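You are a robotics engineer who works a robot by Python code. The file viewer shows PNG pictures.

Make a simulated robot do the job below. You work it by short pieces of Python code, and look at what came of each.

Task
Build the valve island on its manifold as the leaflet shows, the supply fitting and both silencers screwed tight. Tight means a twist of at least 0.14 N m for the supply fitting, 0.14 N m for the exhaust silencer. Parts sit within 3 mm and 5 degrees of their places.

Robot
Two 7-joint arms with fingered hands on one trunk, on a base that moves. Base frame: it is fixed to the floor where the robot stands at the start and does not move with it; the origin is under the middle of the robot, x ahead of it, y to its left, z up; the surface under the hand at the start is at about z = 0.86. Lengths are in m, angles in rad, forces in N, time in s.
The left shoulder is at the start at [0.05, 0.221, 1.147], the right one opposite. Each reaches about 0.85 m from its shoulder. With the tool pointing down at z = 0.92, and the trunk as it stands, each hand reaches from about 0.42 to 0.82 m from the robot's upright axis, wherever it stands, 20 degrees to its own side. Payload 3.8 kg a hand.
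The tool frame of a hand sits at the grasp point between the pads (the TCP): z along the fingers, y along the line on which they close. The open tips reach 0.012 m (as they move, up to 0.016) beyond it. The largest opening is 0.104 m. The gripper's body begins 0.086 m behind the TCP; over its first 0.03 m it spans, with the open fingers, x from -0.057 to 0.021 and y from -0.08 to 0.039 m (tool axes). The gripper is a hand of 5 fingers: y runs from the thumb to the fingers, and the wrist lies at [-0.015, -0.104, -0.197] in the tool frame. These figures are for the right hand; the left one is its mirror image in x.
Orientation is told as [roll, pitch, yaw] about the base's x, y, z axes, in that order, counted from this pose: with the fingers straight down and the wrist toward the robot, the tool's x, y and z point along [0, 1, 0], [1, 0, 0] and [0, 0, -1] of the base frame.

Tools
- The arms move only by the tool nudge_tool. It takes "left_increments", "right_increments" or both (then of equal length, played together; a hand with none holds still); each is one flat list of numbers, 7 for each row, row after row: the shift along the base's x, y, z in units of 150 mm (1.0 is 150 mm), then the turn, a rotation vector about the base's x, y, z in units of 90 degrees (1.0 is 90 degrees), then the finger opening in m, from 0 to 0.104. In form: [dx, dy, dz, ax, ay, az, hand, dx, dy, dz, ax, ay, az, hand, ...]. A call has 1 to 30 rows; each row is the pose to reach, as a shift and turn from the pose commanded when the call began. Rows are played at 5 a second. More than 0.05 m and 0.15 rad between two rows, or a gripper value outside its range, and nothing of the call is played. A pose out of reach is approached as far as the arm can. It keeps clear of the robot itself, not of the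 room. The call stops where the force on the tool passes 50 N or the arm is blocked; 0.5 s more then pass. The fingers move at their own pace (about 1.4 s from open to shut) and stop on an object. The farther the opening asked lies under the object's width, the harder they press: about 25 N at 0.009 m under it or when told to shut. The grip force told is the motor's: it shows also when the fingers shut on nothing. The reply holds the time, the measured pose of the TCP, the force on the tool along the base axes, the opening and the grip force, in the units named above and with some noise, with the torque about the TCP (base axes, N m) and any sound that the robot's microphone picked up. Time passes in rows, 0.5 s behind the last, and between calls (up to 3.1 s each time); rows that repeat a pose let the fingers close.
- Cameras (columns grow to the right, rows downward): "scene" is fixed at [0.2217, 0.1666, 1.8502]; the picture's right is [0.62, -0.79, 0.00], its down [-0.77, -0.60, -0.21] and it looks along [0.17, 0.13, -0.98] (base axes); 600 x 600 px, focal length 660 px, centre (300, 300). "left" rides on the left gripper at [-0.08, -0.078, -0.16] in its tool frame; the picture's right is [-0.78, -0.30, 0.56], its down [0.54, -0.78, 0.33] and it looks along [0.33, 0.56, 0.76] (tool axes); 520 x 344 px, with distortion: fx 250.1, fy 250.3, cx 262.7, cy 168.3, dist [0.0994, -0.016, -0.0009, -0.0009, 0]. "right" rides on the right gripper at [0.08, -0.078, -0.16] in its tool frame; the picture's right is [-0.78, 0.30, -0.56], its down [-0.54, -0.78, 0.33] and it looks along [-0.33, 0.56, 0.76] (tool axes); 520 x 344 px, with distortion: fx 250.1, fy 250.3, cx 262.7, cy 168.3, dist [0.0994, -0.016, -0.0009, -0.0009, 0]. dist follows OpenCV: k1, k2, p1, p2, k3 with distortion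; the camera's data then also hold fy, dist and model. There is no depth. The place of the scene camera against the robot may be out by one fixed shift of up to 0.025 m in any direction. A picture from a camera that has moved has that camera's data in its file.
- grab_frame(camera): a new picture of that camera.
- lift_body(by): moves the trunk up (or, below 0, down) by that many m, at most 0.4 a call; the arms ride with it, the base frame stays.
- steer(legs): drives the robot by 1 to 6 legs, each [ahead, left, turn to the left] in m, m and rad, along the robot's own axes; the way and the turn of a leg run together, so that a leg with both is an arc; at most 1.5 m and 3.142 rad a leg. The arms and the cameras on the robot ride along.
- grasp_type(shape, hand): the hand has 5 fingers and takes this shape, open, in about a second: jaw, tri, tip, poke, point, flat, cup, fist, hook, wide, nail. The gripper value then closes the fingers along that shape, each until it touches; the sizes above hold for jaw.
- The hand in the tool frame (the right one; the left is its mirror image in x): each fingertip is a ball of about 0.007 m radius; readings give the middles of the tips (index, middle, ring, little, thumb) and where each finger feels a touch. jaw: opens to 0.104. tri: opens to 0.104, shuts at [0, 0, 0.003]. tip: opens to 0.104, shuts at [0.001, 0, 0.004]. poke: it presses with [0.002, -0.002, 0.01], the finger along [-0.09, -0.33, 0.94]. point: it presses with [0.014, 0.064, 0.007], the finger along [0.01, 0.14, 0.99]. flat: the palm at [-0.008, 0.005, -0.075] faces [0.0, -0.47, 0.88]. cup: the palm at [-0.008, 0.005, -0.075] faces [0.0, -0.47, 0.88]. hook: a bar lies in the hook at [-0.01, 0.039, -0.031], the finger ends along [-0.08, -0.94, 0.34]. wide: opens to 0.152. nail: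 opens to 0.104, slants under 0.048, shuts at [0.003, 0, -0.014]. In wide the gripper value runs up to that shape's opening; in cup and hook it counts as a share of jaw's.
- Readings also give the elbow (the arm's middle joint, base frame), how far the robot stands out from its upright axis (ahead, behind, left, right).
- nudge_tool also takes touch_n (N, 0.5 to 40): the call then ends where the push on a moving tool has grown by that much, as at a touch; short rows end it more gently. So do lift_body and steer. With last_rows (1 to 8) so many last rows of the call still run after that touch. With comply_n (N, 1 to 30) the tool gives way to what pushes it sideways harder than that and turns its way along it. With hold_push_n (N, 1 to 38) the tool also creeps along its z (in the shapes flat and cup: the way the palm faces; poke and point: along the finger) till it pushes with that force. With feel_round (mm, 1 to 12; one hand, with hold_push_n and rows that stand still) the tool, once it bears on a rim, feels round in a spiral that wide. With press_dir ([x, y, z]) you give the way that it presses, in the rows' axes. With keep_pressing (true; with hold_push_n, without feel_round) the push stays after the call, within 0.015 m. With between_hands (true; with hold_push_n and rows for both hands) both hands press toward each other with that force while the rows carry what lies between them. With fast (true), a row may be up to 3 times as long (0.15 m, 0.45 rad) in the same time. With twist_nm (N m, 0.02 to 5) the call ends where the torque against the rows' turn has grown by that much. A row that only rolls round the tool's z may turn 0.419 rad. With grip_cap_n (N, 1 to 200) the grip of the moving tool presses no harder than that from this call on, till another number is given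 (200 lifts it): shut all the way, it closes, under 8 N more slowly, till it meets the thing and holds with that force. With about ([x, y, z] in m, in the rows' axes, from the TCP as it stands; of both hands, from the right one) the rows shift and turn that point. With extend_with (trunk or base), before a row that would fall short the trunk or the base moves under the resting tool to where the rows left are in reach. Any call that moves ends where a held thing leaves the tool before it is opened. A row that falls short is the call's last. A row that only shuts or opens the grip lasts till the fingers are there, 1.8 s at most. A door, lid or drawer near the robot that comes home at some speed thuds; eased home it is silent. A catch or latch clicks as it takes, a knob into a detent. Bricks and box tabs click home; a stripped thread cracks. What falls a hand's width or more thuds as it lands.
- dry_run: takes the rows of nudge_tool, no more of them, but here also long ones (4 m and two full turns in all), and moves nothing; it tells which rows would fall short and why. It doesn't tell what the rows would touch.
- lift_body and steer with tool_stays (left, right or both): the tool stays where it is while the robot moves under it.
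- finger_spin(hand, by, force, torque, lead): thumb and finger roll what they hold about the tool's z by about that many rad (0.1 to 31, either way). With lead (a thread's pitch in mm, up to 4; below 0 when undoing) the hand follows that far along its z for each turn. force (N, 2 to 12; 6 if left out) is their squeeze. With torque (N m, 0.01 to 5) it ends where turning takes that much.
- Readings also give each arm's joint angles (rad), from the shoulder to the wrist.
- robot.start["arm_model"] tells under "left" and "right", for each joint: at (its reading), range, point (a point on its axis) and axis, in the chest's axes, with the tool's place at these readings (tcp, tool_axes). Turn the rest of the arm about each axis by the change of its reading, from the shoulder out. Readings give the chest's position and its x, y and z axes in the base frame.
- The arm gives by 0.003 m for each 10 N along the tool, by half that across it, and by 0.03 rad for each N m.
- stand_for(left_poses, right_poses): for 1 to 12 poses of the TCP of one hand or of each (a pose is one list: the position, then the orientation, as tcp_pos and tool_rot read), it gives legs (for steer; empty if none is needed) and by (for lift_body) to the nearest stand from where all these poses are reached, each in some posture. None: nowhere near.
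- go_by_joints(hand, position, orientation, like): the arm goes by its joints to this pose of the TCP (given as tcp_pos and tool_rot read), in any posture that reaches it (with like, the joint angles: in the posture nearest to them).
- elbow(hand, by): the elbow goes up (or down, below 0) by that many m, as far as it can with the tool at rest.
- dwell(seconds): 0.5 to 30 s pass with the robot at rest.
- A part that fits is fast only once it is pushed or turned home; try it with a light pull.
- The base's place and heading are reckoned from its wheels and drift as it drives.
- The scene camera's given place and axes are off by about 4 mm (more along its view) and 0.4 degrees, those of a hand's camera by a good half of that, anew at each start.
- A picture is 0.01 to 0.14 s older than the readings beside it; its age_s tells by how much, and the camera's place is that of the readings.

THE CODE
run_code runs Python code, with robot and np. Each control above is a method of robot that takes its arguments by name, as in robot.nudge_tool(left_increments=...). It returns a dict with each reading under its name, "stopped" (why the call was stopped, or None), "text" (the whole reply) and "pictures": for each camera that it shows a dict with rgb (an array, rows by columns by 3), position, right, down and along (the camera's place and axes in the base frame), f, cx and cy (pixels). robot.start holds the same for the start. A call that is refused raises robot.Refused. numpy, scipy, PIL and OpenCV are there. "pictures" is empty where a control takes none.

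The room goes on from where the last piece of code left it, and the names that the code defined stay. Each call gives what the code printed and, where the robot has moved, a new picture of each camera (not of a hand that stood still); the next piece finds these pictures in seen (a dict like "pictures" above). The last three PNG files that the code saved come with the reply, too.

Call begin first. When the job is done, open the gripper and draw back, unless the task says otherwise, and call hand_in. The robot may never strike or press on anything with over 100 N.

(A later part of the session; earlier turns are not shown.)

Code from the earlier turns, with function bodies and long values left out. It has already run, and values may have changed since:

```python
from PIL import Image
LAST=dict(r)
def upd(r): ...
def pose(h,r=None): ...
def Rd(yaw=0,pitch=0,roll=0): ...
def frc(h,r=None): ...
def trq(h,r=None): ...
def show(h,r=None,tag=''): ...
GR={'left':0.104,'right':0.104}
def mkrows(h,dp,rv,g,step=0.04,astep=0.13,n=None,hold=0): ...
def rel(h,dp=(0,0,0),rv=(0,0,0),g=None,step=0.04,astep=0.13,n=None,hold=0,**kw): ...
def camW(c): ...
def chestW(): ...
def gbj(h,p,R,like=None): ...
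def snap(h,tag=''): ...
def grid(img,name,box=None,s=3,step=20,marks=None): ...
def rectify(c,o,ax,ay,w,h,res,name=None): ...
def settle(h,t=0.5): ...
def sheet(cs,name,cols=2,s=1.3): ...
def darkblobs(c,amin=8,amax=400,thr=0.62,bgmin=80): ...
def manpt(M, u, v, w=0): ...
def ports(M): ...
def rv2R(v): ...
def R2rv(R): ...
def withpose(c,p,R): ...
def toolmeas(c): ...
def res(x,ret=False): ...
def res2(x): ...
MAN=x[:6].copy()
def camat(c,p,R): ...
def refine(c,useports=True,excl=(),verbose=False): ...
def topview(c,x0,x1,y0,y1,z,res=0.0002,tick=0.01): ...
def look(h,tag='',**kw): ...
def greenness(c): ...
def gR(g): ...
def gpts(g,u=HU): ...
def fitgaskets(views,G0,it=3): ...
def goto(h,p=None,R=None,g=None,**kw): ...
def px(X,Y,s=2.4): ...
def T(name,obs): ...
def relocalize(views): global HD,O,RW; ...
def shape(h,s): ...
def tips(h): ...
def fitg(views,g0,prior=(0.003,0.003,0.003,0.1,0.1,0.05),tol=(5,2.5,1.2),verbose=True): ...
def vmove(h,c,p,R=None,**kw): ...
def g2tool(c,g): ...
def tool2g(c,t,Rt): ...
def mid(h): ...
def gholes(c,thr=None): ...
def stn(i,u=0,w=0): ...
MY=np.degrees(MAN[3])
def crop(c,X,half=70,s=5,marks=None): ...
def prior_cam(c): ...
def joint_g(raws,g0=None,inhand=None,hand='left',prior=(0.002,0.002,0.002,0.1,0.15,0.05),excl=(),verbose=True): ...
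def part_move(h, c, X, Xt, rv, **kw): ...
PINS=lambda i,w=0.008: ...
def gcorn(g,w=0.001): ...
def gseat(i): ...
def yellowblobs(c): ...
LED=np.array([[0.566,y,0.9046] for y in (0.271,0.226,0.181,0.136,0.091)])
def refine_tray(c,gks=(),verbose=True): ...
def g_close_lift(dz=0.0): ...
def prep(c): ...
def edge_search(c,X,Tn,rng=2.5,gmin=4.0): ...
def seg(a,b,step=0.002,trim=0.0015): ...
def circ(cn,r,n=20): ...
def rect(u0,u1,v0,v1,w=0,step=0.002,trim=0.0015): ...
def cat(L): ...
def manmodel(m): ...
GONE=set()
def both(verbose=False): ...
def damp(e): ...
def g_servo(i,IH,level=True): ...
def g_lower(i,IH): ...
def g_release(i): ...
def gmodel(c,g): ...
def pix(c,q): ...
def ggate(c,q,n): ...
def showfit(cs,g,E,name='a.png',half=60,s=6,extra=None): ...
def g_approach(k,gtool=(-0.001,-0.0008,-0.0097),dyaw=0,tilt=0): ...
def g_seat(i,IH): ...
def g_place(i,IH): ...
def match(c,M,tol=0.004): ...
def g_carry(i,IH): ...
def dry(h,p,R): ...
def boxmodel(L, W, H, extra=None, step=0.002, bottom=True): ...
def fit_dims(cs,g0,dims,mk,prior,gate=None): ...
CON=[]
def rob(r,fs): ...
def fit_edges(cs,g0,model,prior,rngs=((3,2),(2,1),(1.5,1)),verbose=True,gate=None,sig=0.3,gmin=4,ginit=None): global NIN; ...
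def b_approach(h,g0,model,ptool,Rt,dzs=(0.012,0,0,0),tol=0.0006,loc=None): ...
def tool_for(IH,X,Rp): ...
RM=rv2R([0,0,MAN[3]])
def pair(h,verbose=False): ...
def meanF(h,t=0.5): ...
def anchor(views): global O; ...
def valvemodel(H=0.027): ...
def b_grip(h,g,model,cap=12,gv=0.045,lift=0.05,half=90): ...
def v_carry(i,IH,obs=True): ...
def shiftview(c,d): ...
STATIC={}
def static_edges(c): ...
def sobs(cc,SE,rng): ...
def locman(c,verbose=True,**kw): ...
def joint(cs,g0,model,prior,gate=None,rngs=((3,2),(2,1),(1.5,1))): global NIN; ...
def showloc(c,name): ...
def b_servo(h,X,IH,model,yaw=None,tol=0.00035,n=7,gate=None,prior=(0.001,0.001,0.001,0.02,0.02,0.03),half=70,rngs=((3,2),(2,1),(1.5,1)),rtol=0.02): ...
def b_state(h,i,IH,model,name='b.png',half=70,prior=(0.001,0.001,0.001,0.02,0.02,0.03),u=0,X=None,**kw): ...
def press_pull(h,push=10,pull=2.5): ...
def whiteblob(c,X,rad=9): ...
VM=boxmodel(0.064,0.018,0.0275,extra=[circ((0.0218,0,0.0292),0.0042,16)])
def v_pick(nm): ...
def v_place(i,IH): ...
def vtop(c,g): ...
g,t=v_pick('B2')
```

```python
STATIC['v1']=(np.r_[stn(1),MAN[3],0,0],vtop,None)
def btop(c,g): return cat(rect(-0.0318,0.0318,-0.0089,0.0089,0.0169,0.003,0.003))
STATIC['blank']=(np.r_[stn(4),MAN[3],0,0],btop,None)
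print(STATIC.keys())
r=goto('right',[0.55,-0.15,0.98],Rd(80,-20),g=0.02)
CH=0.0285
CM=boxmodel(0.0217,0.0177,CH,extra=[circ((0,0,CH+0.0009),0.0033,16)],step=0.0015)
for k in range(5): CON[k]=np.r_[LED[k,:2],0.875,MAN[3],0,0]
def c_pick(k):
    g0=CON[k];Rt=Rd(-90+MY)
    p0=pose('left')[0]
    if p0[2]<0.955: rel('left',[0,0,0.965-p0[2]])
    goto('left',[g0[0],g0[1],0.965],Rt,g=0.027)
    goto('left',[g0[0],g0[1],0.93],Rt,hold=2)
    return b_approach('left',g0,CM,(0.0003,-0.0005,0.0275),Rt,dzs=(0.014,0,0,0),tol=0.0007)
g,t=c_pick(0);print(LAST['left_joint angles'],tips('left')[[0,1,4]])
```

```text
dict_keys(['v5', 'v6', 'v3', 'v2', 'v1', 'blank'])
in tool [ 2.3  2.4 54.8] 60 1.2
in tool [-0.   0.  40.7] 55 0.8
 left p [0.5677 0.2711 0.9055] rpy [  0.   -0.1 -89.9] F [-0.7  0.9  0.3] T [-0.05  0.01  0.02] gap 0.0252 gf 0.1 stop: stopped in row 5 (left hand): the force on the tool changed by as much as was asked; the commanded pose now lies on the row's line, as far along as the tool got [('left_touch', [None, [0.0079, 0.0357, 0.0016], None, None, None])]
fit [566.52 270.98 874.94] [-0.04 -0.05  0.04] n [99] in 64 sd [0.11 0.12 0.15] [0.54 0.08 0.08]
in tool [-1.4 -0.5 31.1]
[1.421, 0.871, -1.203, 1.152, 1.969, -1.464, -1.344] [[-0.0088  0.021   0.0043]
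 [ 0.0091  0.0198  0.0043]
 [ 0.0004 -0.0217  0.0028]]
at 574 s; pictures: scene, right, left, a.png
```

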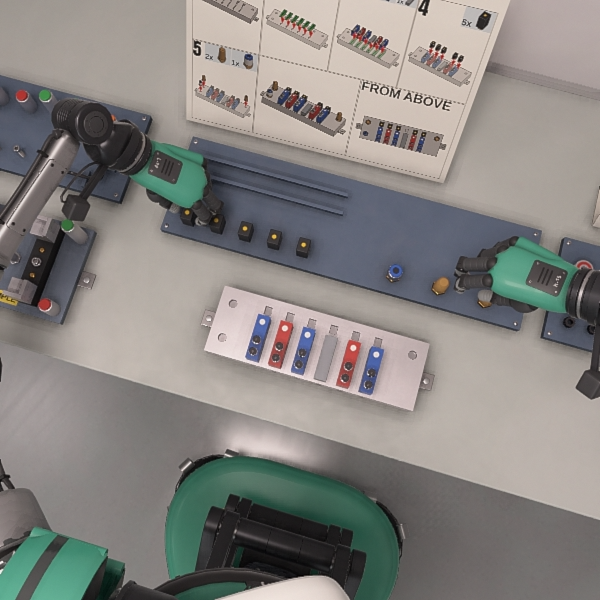

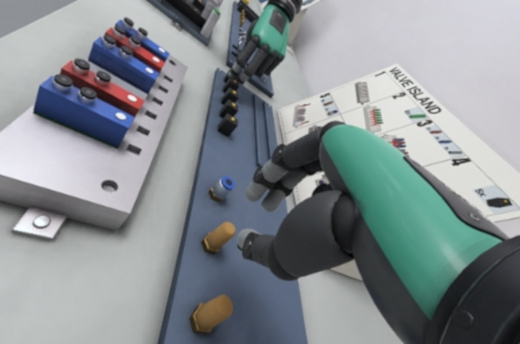

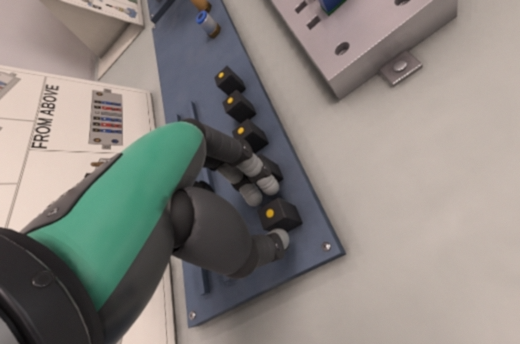

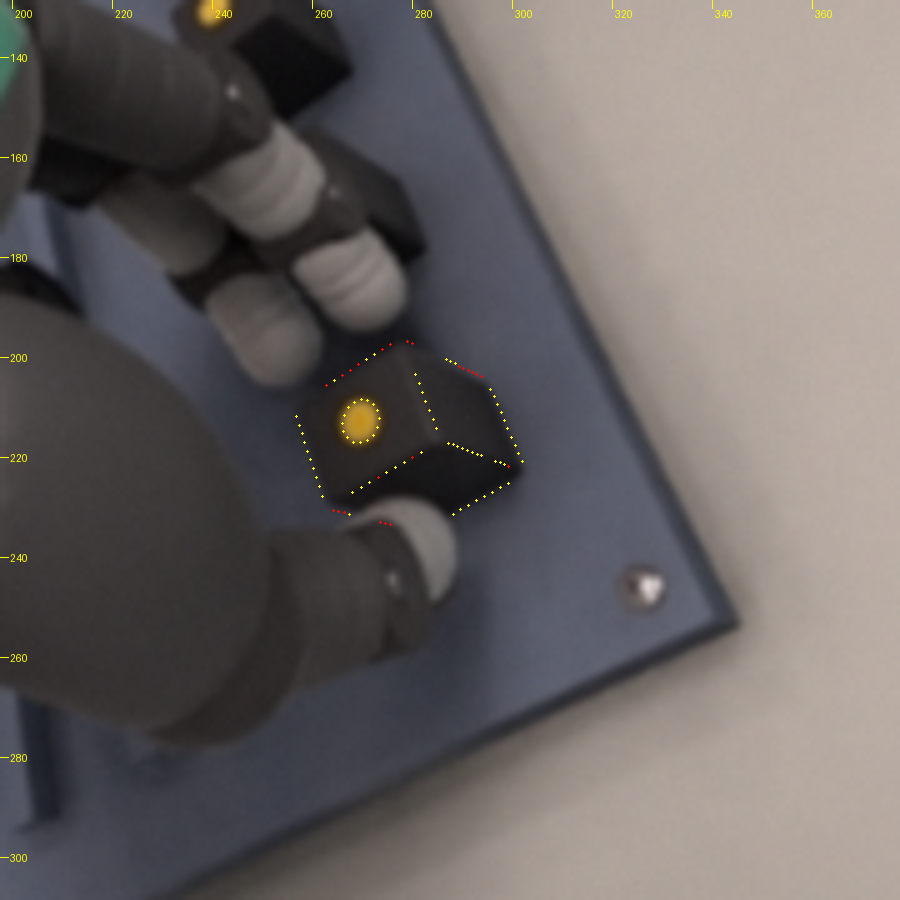

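```python
r=rel('left',[0,0,0.002],g=0.022,hold=3);show('left',r);print(tips('left')[[0,1,4]])
Rt=Rd(-90+MY)
g,t=b_approach('left',CON[0],CM,(0.0003,0.0002,0.029),Rt,dzs=(0.003,0,0,0),tol=0.0007);show('left');print(LAST.get('left_touch'))
```

```text
left p [0.5679 0.2698 0.9077] rpy [ -0.    0.1 -89.9] F [ 0.7  0.1 -0.1] T [-0.01  0.   -0.01] gap 0.0202 gf 0.1 stop: None []
[[-0.0089  0.0187  0.005 ]
 [ 0.0088  0.0187  0.0044]
 [-0.0001 -0.0192  0.0025]]
in tool [-1.1 -0.8 33.2] 66 0.1
in tool [-0.   0.2 32.3] 59 -0.1
in tool [-0.6 -0.1 30.7] 56 -0.7
in tool [-0.   0.5 29.9] 68 -1.4
fit [566.45 270.9  874.97] [-1.47 -0.07  0.05] n [87] in 63 sd [0.11 0.13 0.15] [0.57 0.08 0.08]
in tool [-0.   0.8 29.8]
 left p [0.5656 0.2711 0.9044] rpy [  0.2  -0.2 -90.2] F [-0.5  1.8  3.2] T [-0.11 -0.04  0.02] gap 0.0218 gf 0.0 stop: None 
[None, [0.0075, 0.037, -0.0003], None, None, None]
at 579 s; pictures: scene, left, a.png
```

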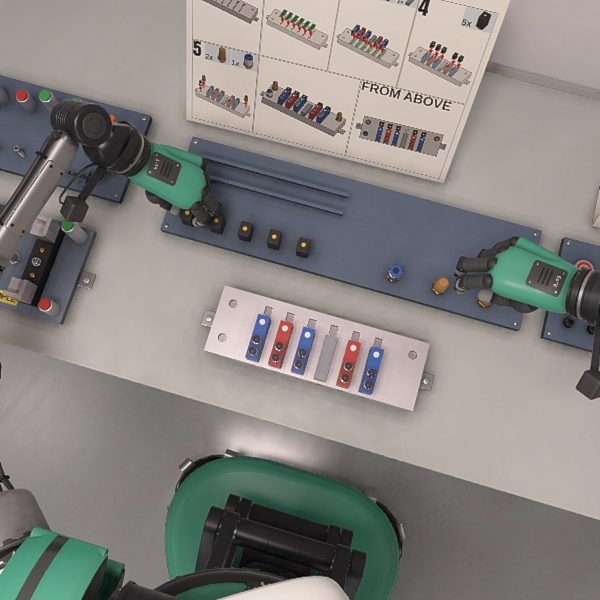

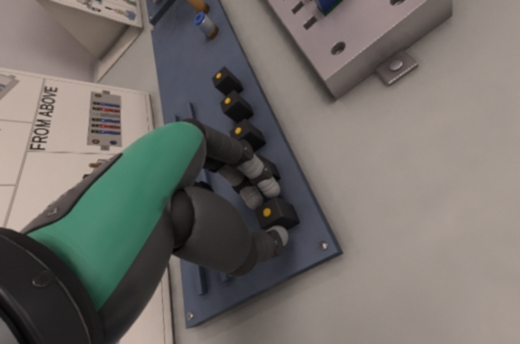

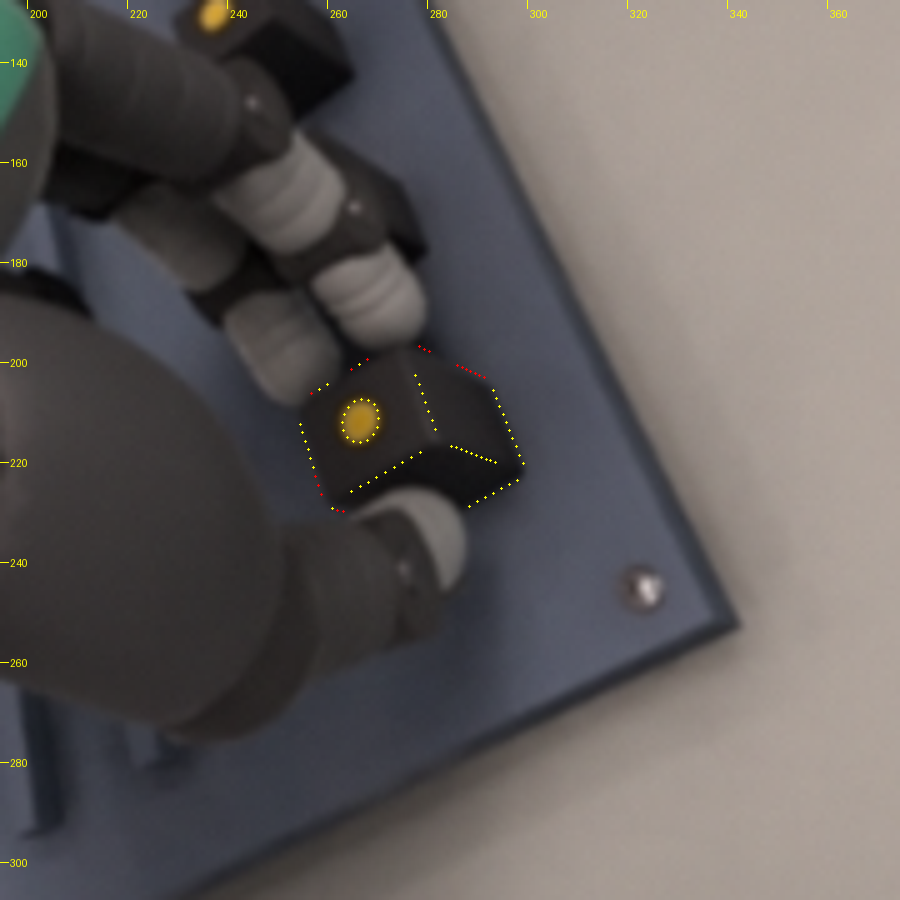

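```python
r=rel('left',[0,0,0.06],n=4)
r=goto('left',[0.52,0.06,1.03],Rd(0))
r=goto('right',[0.63,-0.04,0.99],Rd(60,-55),hold=2);print(LAST['right_joint angles'])
ims=[]
for sh in ('tri','tip','jaw'):
    shape('left',sh);r=rel('left',g=0.017,n=1,hold=3);print(sh,tips('left')[[0,1,4]],LAST['left_finger_gap'])
    c=prior_cam(snap('right'));p,R=pose('left')
    im=Image.fromarray(rectify(c,p+R@[0,-0.075,-0.07],R[:,1],R[:,2],0.15,0.09,0.0002));from PIL import ImageDraw;d=ImageDraw.Draw(im)
    for yy in range(-70,71,10): d.line([(yy+75)*5,0,(yy+75)*5,450],fill=(255,255,0) if yy==0 else (160,160,0),width=1);d.text(((yy+75)*5+2,2),str(yy),fill='red')
    for zz in range(-60,20,10): d.line([0,(zz+70)*5,750,(zz+70)*5],fill=(160,160,0));d.text((2,(zz+70)*5+2),str(zz),fill='red')
    ims.append(np.array(im))
Image.fromarray(np.vstack(ims)).save('a.png');print((c['position']-p)@R)
```

```text
[1.025, 0.726, -0.948, 1.494, 2.567, -0.457, -1.478]
tri [[-0.0086  0.0154  0.0038]
 [ 0.0093  0.0146  0.0032]
 [-0.0003 -0.0157  0.0036]] 0.0158
tip [[ 0.0007  0.0156  0.004 ]
 [ 0.0094 -0.0035 -0.0473]
 [ 0.0005 -0.0157  0.0026]] 0.0168
jaw [[-0.0059  0.0148  0.0043]
 [ 0.0111  0.0142  0.0038]
 [-0.0002 -0.016   0.0031]] 0.0161
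[-0.2088 -0.0475  0.0135]
at 595 s; pictures: scene, right, left, a.png
```

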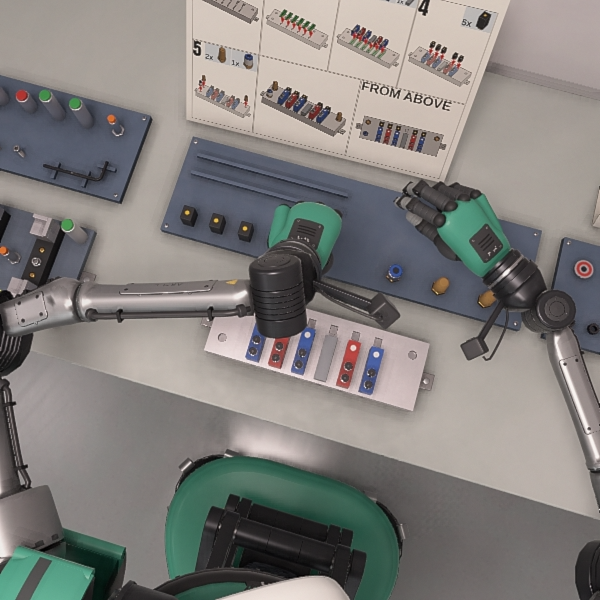

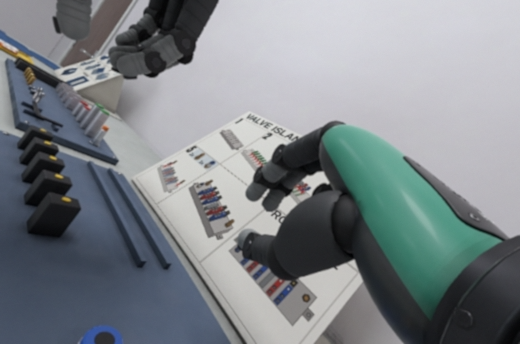

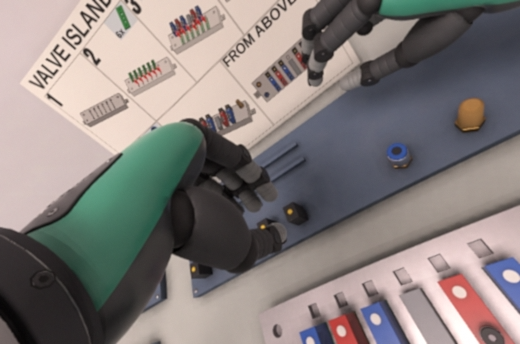

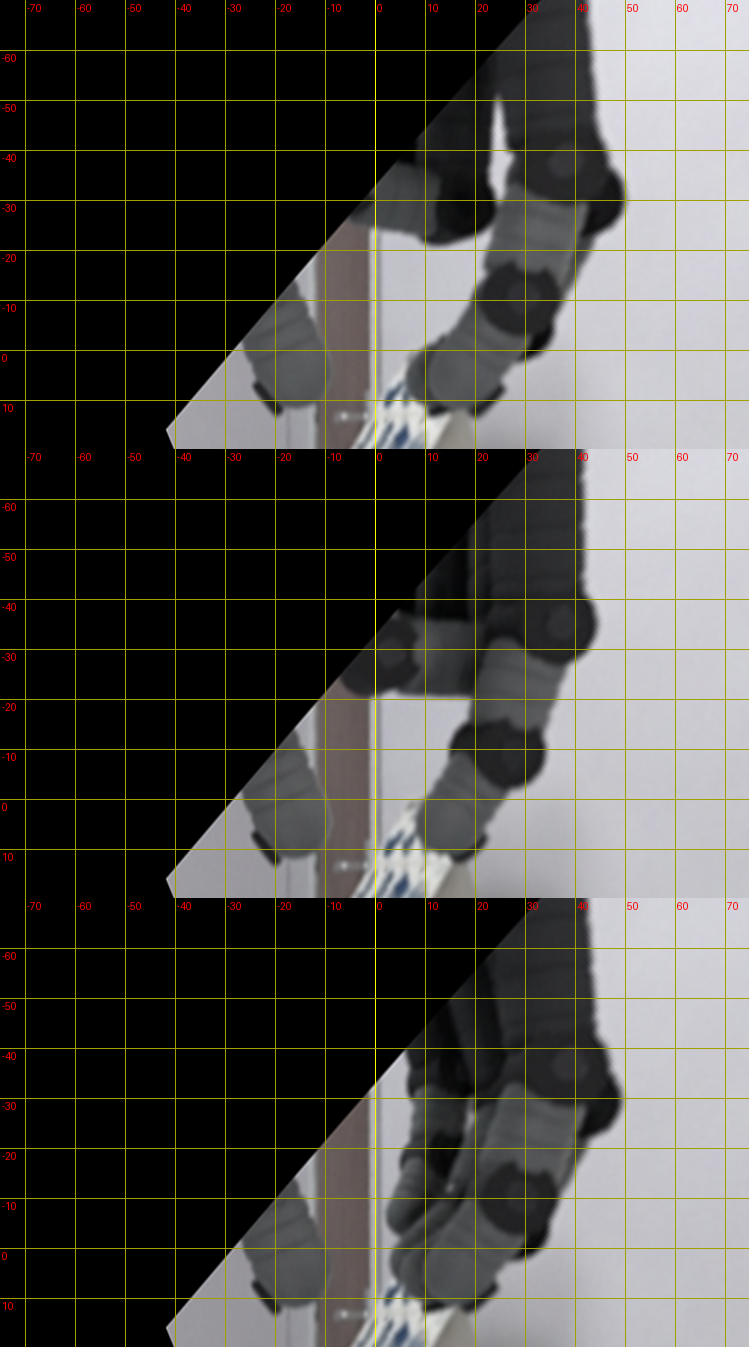

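```python
r=goto('right',[0.58,-0.17,0.99],Rd(80,-22))
shape('left','tip');r=goto('left',[0.55,0.2,1.0],Rd(-60),g=0.025)
def c_pick(k,depth=0.028):
    g0=CON[k];Rt=Rd(-90+MY)
    p0=pose('left')[0]
    if p0[2]<0.955: rel('left',[0,0,0.965-p0[2]])
    goto('left',[g0[0],g0[1],0.965],Rt,g=0.025)
    goto('left',[g0[0],g0[1],0.93],Rt,hold=2)
    return b_approach('left',g0,CM,(0.0002,-0.0004,depth),Rt,dzs=(0.014,0.003,0,0,0),tol=0.0007)
g,t=c_pick(0);show('left');print(LAST.get('left_touch'),tips('left')[[0,4]])
```

```text
in tool [-0.2 -0.1 57.5] 61 -0.9
in tool [-0.4 -0.8 42.1] 61 0.1
in tool [-0.7 -0.9 31.8] 48 -0.5
in tool [-0.2 -0.  29. ] 72 -2.3
in tool [ 0.6 -0.1 28.6] 71 -2.3
fit [566.41 270.77 874.96] [-2.22 -0.07  0.1 ] n [87] in 69 sd [0.11 0.12 0.15] [0.54 0.08 0.08]
in tool [ 0.6 -0.1 28.7]
 left p [0.565  0.269  0.9043] rpy [ -0.1   0.1 -90.3] F [-0.3  0.6  0.1] T [ 0.   -0.02  0.03] gap 0.024 gf 0.0 stop: None 
[None, [0.0075, 0.037, -0.0003], None, None, None] [[-0.0015  0.0188  0.0042]
 [ 0.0001 -0.0207  0.003 ]]
at 608 s; pictures: scene, right, left, a.png
```

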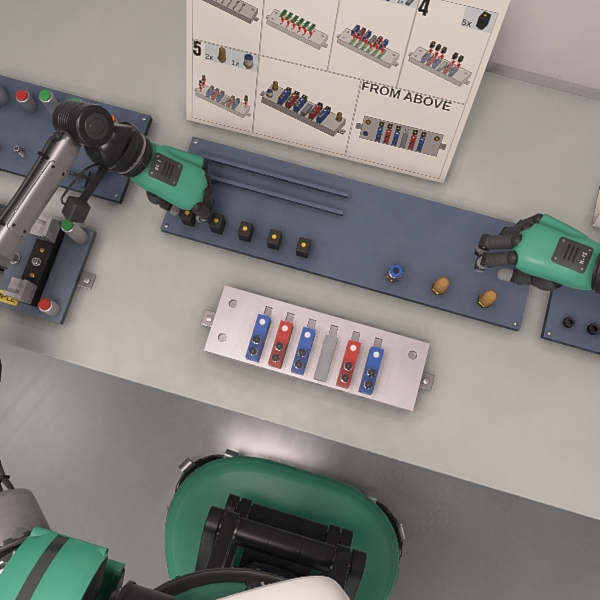

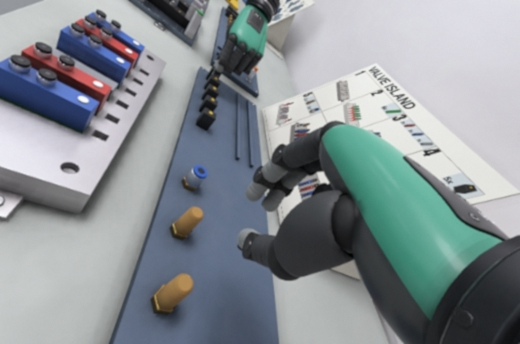

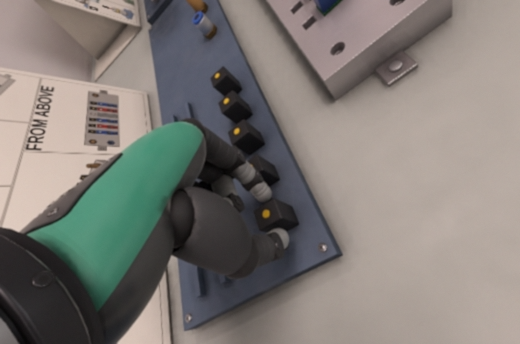

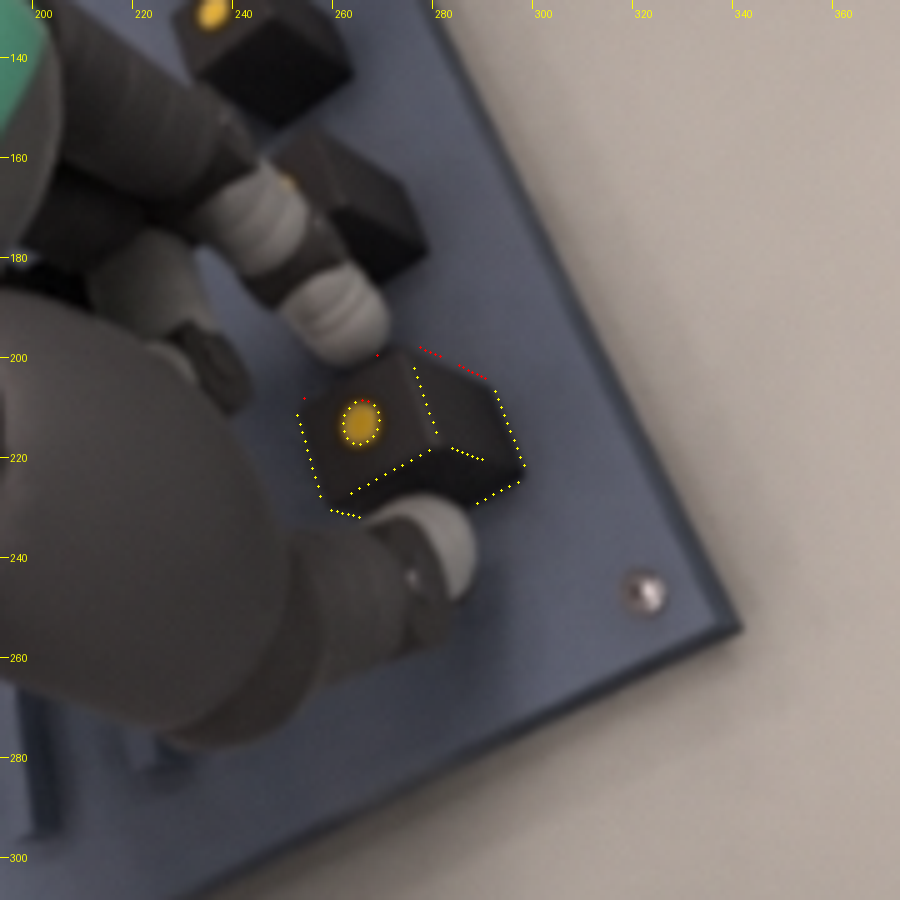

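```python
def upd(r):
    for k in ('left_touch','right_touch','heard'): LAST.pop(k,None)
    for k,v in r.items():
        if k!='pictures': LAST[k]=v
    return r
def c_grip(g,dz=0):
    if dz: rel('left',[0,0,dz],hold=1)
    c=refine_tray(snap('left'),verbose=False);IH=g2tool(c,np.r_[g[:3],MAN[3],0,0]);print('in tool',IH[0]*1000)
    r=rel('left',g=0.0,n=1,hold=2,grip_cap_n=7);show('left',r)
    r=rel('left',[0,0,0.014],n=7,touch_n=5);show('left',r)
    if r['stopped']: return IH,False
    r=rel('left',[0,0,0.03],n=4,hold=2);show('left',r)
    c=refine_tray(snap('left'),verbose=False)
    g,E=fit_edges([c],tool2g(c,*IH),CM,(0.001,0.001,0.0005,0.04,0.05,0.05));IH=g2tool(c,g);print(IH[0]*1000)
    showfit([c],g,E,'a.png',half=50,s=8);return IH,LAST['left_finger_gap']>0.01
IH,ok=c_grip(g,-0.001)
```

```text
in tool [ 0.3793 -0.3086 27.2262]
 left p [0.5659 0.2686 0.9025] rpy [ -0.1   0.  -90.3] F [ 0.1 -0.1 -0.6] T [ 0.01 -0.03  0.01] gap 0.0116 gf 7.0 stop: None [('left_touch', [[-0.0005, 0.0095, 0.004], None, None, None, [0.0, -0.0093, 0.0031]])]
 left p [0.5645 0.2692 0.915 ] rpy [ -0.1   0.1 -90.3] F [ 0.1 -0.5 -0.2] T [ 0.01 -0.    0.  ] gap 0.0119 gf 7.0 stop: None [('left_touch', [[-0.0012, 0.0093, 0.0035], None, None, None, [0.0002, -0.0091, 0.0032]])]
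 left p [0.5658 0.2694 0.9451] rpy [ -0.1   0.1 -90.3] F [-0.  -0.1  0.3] T [ 0.01  0.01 -0.01] gap 0.0119 gf 6.9 stop: None [('left_touch', [[-0.0006, 0.0092, 0.0042], None, None, None, [-0.0016, -0.0087, 0.0029]])]
fit [566.67 270.62 917.45] [-1.22  0.63  2.58] n [85] in 68 sd [0.26 0.29 0.61] [0.57 0.51 0.55]
[ 0.0707 -0.0129 28.3778]
at 613 s; pictures: scene, left, a.png
```

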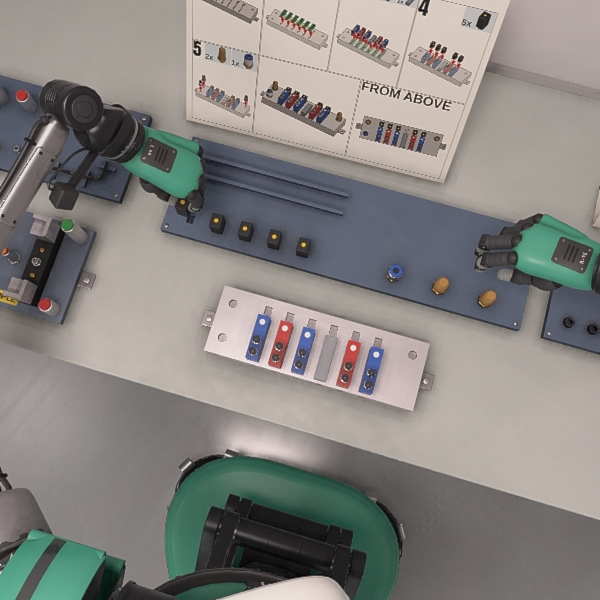

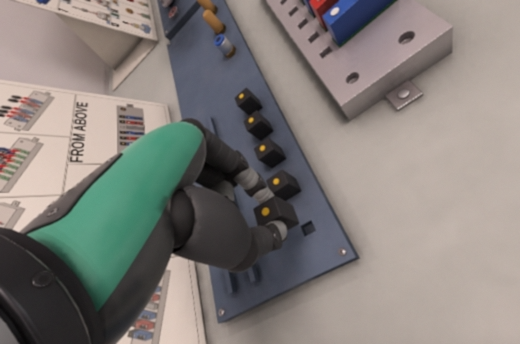

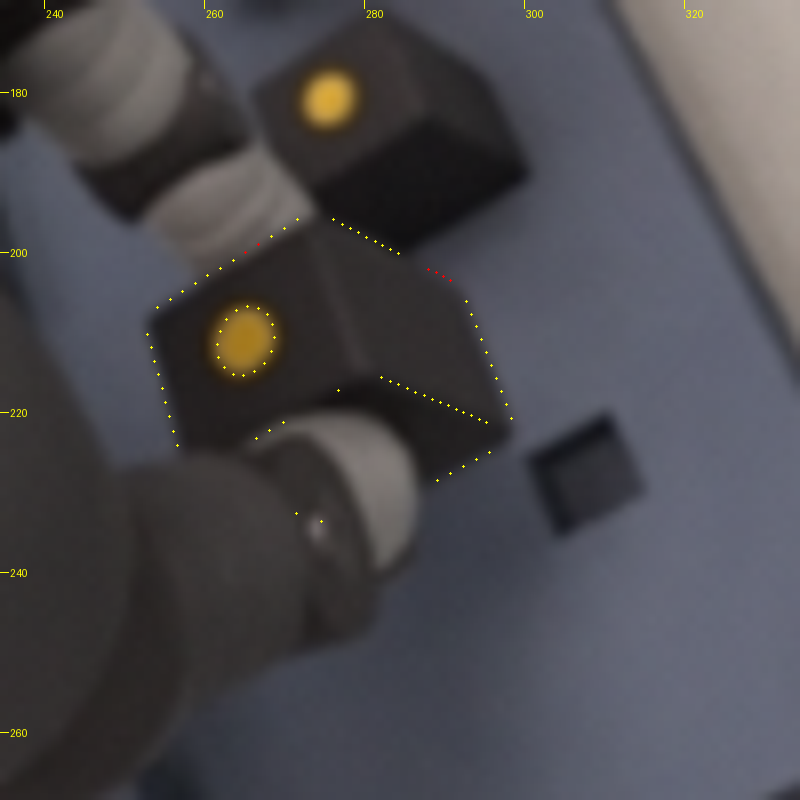

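```python
SU=0.0448
LEDOK=[1,2,3,4]
def c_carry(i,IH,h=0.04):
    p0,_=pose('left');rel('left',[0,0,0.972-p0[2]],n=2)
    p,R=tool_for(IH,stn(i,SU+0.002,h),RM)
    goto('left',[p[0],p0[1],0.972],R,step=0.025)
    goto('left',[p[0],p[1],0.972],R,step=0.025)
    goto('right',stn(i,SU)+[0.15,-0.07,0.055],Rd(90,-25))
    r=goto('left',p,R,hold=2,step=0.015);show('left',r);print(LAST['left_joint angles'],LAST['right_joint angles'])
c_carry(6,IH,0.035)
cs=pair('left',True);g,E,cs=joint(cs,tool2g(cs[0],*IH),CM,(0.002,0.002,0.002,0.04,0.05,0.05),rngs=((4,3),(3,2),(2,1),(1.5,1)));print(g,NIN,g2tool(cs[0],g)[0]*1000)
showfit(cs,g,E,'a.png',half=50,s=7)
Image.fromarray(rectify(cs[1],g[:3]+[0.02,0,0.035],[-1,0,0],[0,0,-1],0.04,0.06,0.00008)).save('b.png')
```

```text
left p [ 0.4598 -0.0496  0.9544] rpy [  0.5  -3.  -89.4] F [-0.  -0.1 -0.8] T [-0.01  0.   -0.01] gap 0.0128 gf 6.5 stop: None [('left_touch', [[-0.0012, 0.0083, 0.0041], None, None, None, [-0.0008, -0.0093, 0.0023]])]
[1.51, 0.555, -1.325, 1.738, 1.705, -1.094, -0.463] [1.408, 0.6, -1.155, 0.937, 2.288, -1.344, -1.403]
left edges 232 / 267 shift [-0.2 -0.   0.6  0.4  1.1 -0.1]
right edges 228 / 270 shift [-0.4  0.3 -0.6  0.6 -1.3 -0.2]
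[ 0.4585 -0.0504  0.9282  0.0657  0.0139 -0.0417] 85/142 [-1.0758 -0.7796 26.5953]
at 620 s; pictures: scene, right, left, a.png, b.png
```

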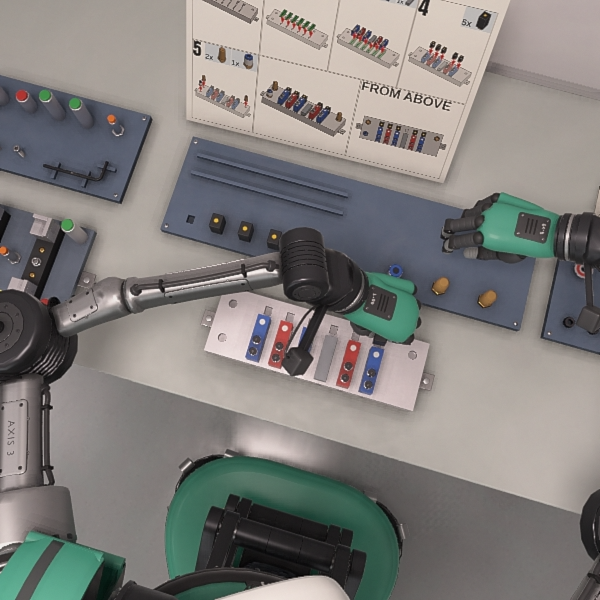

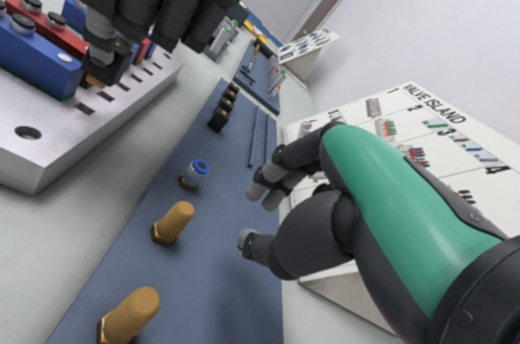

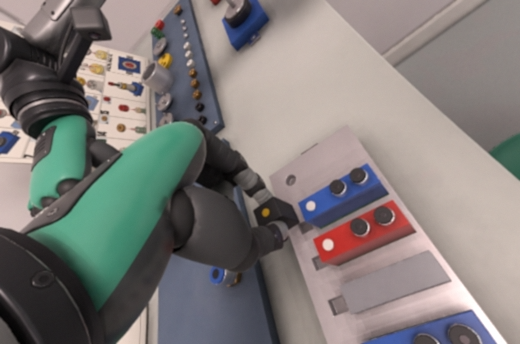

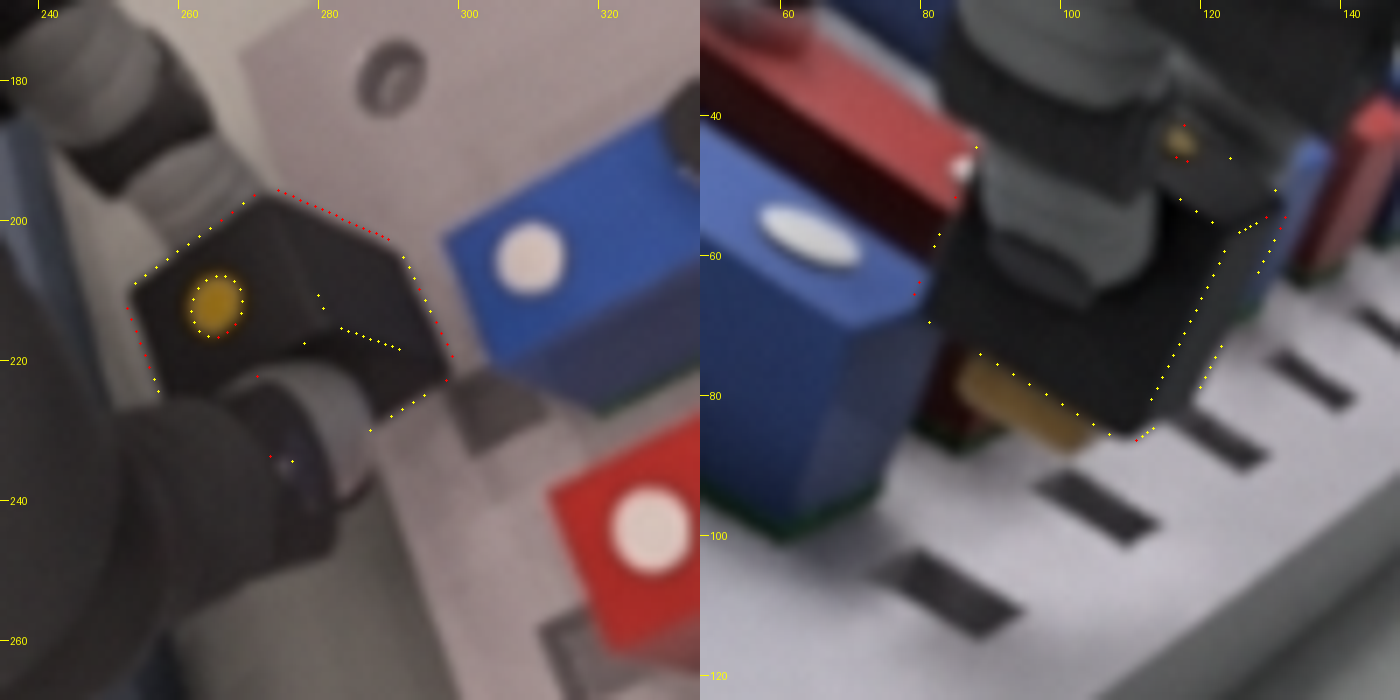

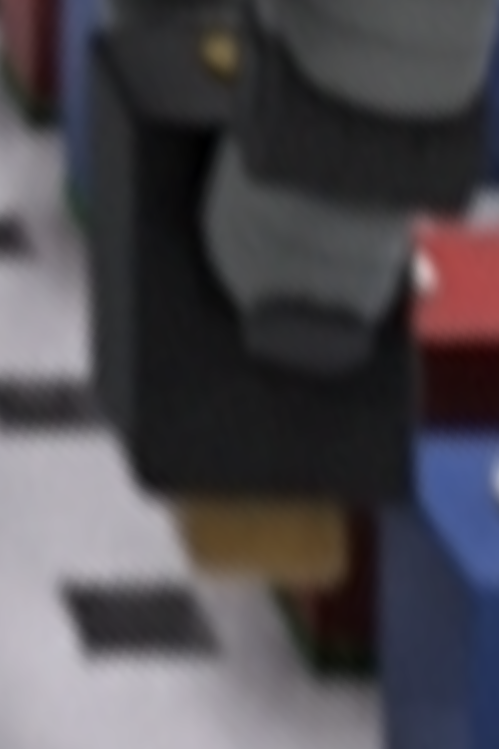

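```python
cs=pair('left')
g0=tool2g(cs[0],*IH)
for L,W,H in [(0.0217,0.0177,0.028),(0.021,0.017,0.028),(0.0212,0.0168,0.0275),(0.0205,0.0165,0.028),(0.0205,0.0165,0.027),(0.021,0.0162,0.028)]:
    M=boxmodel(L,W,H,extra=[circ((0,0,H+0.001),0.0033,16)],step=0.0015)
    g,E,cc=joint(cs,g0,M,(0.002,0.002,0.002,0.04,0.05,0.05));print(L,W,H,(g[:3]*1000).round(2),np.degrees(g[3:]).round(1),NIN,(g2tool(cc[0],g)[0]*1000).round(1))
    if L==0.021 and W==0.017: showfit(cc,g,E,'a.png',half=40,s=9)
```

```text
0.0217 0.0177 0.028 [459.99 -51.02 926.06] [-1.8  0.7 -0.1] 71/105 [ 0.3 -0.2 28.8]
0.021 0.017 0.028 [458.73 -50.02 928.21] [ 3.1  0.8 -0.5] 129/144 [-0.9 -1.2 26.6]
0.0212 0.0168 0.0275 [458.69 -49.85 928.46] [2.9 0.9 0.2] 119/136 [-0.9 -1.3 26.3]
0.0205 0.0165 0.028 [458.68 -50.06 928.13] [ 3.   1.2 -0.3] 116/138 [-1.  -1.1 26.6]
0.0205 0.0165 0.027 [459.01 -50.91 928.48] [ 2.9  1.2 -1.3] 99/126 [-0.7 -0.2 26.3]
0.021 0.0162 0.028 [458.72 -50.27 928.18] [ 2.4  0.9 -0.8] 113/139 [-0.9 -0.9 26.6]
at 620 s; pictures: a.png
```

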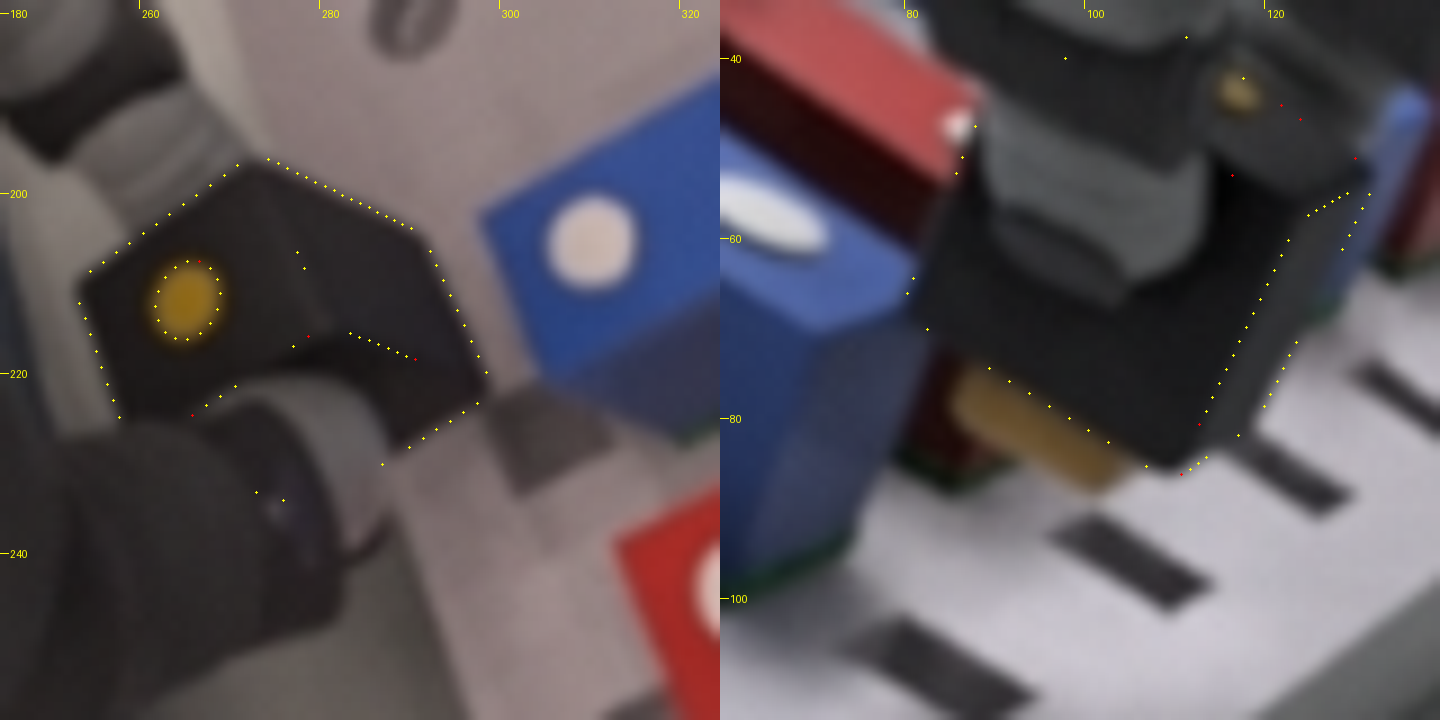

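```python
CM=boxmodel(0.021,0.017,0.028,extra=[circ((0,0,0.029),0.0033,16)],step=0.0015)
g,E,cc=joint(cs,g0,CM,(0.002,0.002,0.002,0.04,0.05,0.05));IH=g2tool(cc[0],g)
def c_servo(i,IH,n=7):
    return b_servo('left',stn(i,SU,0.0115),IH,CM,n=n,tol=0.00035,prior=(0.0006,0.0006,0.0006,0.012,0.015,0.015),half=45,rngs=((2.5,2),(2,1),(1.5,1)))
IH,e,g=c_servo(6,IH)
```

```text
left edges 232 / 263 shift [-0.2 -0.   0.6  0.5  1.  -0.1]
right edges 225 / 271 shift [-0.4  0.3 -0.7  0.6 -1.3 -0.4]
  err [ -0.71  -1.61 -24.53] [ 0.46 -0.73 -3.65] 126/140 inhand [-0.9 -1.2 26.6]
  err [-0.62  0.07 -0.15] [ 0.11 -0.23 -1.2 ] 118/125 inhand [-0.7 -1.2 26.6]
  err [-0.53 -0.43 -1.18] [ 0.   -0.05  0.29] 112/135 inhand [-0.4 -1.2 26.7]
  err [-0.07  0.68 -0.72] [0.09 0.15 0.14] 111/129 inhand [-0.5 -1.3 26.5]
  err [-0.18  0.8  -0.77] [0.27 0.36 0.44] 109/125 inhand [-0.3 -1.2 26.5]
  err [-0.79 -0.06 -0.05] [1.2  0.37 1.73] 96/124 inhand [ 0.1 -0.9 27. ]
  err [-0.49  0.16  0.01] [0.39 0.54 1.36] 103/125 inhand [ 0.1 -0.8 27. ]
at 625 s; pictures: scene, left, a.png
```

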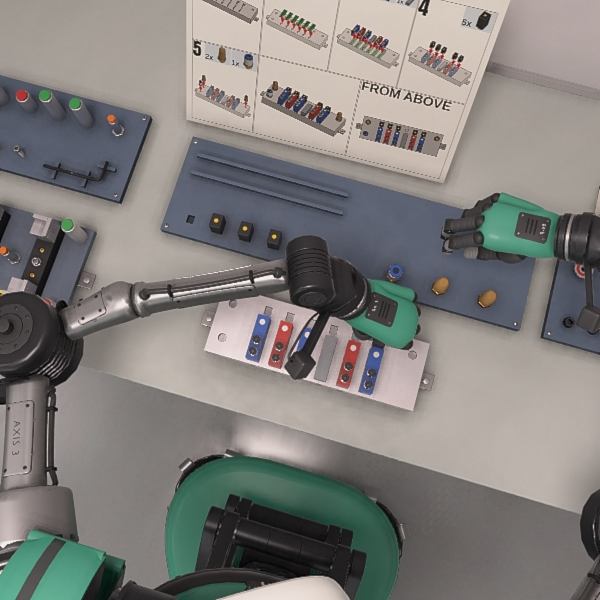

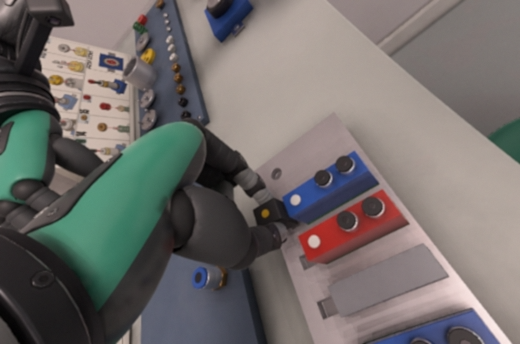

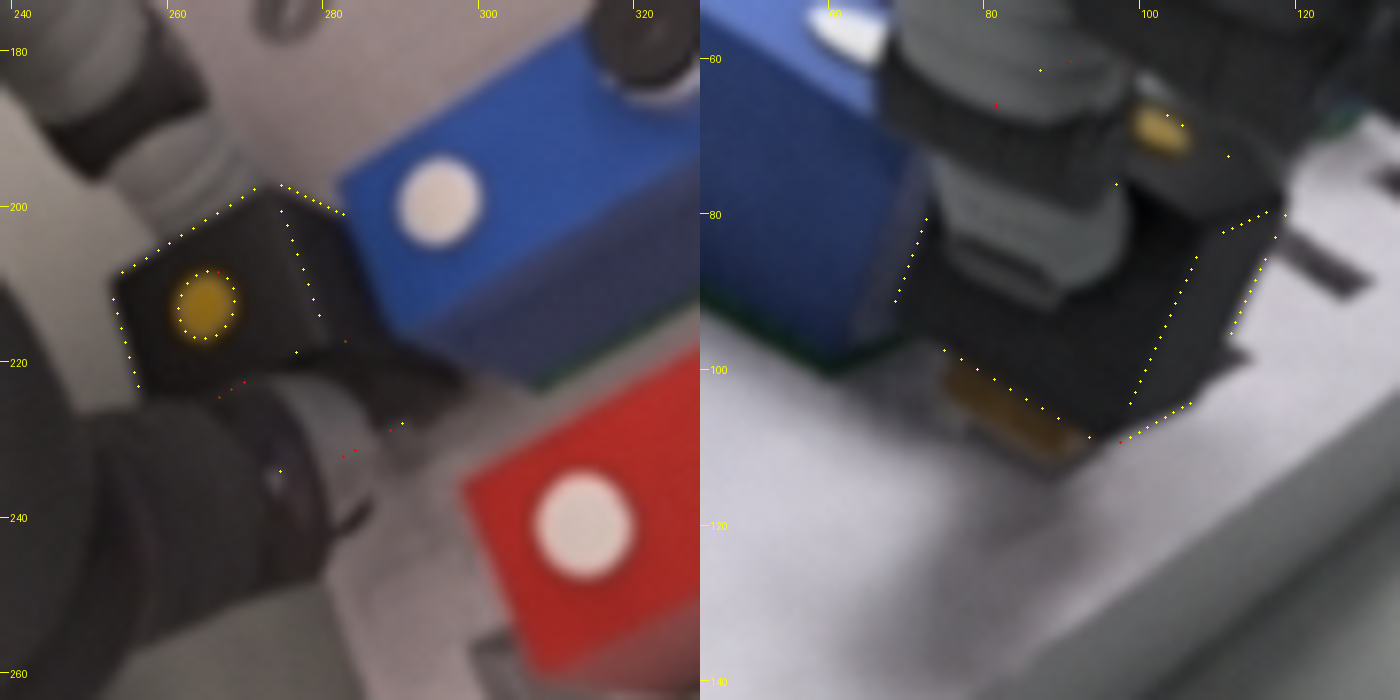

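```python
import inspect
print(pose('left'),pose('right'),GR,IH,e,g,GONE,LEDOK)
print(LAST['text'] if 'text' in LAST else LAST.keys())
```

```text
(array([ 0.458 , -0.0509,  0.9306]), array([[ 0.9997, -0.0172,  0.0175],
       [-0.0167, -0.9995, -0.0273],
       [ 0.018 ,  0.027 , -0.9995]])) (array([ 0.6091, -0.1241,  0.9476]), array([[-1.    ,  0.0025,  0.0002],
       [ 0.0024,  0.9056,  0.4241],
       [ 0.0009,  0.4241, -0.9056]])) {'left': 0.0, 'right': 0.02} (array([ 0.0001, -0.0008,  0.027 ]), array([[ 0.9999,  0.0104,  0.0082],
       [ 0.0102, -0.9997,  0.0207],
       [ 0.0085, -0.0207, -0.9998]])) [-0.0005  0.0002  0.    ] [ 0.4585 -0.0518  0.9036 -0.0276 -0.0096 -0.0066] set() [1, 2, 3, 4]
time_s: 625.1
left_tcp_pos: [0.3998, 0.1834, 0.9306]
left_tool_rot: [0.018, -0.027, -1.207]
left_wrist_force: [-0.7, 0.7, -0.6]
left_mean force: [-0.05, 0.03, -0.14]
left_wrist_torque: [-0.06, -0.01, 0.0]
left_finger_gap: 0.0107
left_gripper_force: 7.3
left_shape: tip
left_fingertips: [[-0.0013, 0.0121, 0.0038], [0.0088, -0.0019, -0.0577], [0.0253, -0.0046, -0.0657], [0.0373, -0.0051, -0.0697], [-0.0002, -0.0162, 0.0041]]
left_touch: [[-0.0011, 0.0084, 0.0036], -, -, -, [-0.0001, -0.0101, 0.0038]]
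left_joint angles: [1.477, 0.539, -1.347, 1.726, 1.672, -1.084, -0.496]
left_elbow: [0.1177, 0.495, 1.0916]
right_tcp_pos: [0.5673, 0.1717, 0.9476]
right_tool_rot: [0.001, -0.438, 1.949]
right_wrist_force: [0.0, 0.0, 0.0]
right_mean force: [0.09, -0.17, -0.06]
right_wrist_torque: [0.0, 0.0, 0.03]
right_finger_gap: 0.0198
right_gripper_force: 0.1
right_shape: tri
right_fingertips: [[0.009, 0.0169, 0.0037], [-0.0086, 0.0173, 0.0046], [-0.0254, -0.0069, -0.0549], [-0.0361, -0.0082, -0.0604], [0.0001, -0.0175, 0.0032]]
right_joint angles: [1.408, 0.6, -1.155, 0.937, 2.288, -1.344, -1.403]
right_elbow: [0.3703, -0.1677, 1.0786]
left joints allow a turn about the tool's z of: [2.443, -3.316]
trunk travel left (down, up): [-0.223, 0.234]
robot x, y, heading: [-0.042, 0.06, 0.378]
stands out: [0.67, 0.37, 0.415, 0.434]
chest position: [-0.0307, 0.0634, 1.1511]
chest axes: [[0.919, 0.3673, -0.1435], [-0.3712, 0.9286, 0.0], [0.1332, 0.0532, 0.9897]]
at 625 s; pictures: none, as the robot has not moved
```

```python
CP=dict(u=SU,half=45,prior=(0.0006,0.0006,0.0006,0.012,0.015,0.015))
g,IH=b_state('left',6,IH,CM,name='a.png',**CP)
r=rel('left',[0,0,-0.012],n=12,touch_n=3);show('left',r)
g,IH2=b_state('left',6,IH,CM,**CP)
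```

```text
off [ 0.54 -0.24 11.55] [-0.64 -0.65 -1.63] 99/122 inhand [ 0.2 -0.7 27. ]
 left p [ 0.4588 -0.0511  0.9192] rpy [  1.   -1.5 -91.1] F [0.4 0.3 1.3] T [-0.01 -0.02  0.  ] gap 0.0128 gf 7.1 stop: None [('left_touch', [[-0.0009, 0.0076, 0.0043], None, None, None, [-0.0016, -0.0104, 0.0033]])]
  off [0.65 0.22 0.86] [ 0.69  0.22 -0.23] 99/122 inhand [-0.1 -0.8 26.5]
at 628 s; pictures: scene, left, a.png, b.png
```

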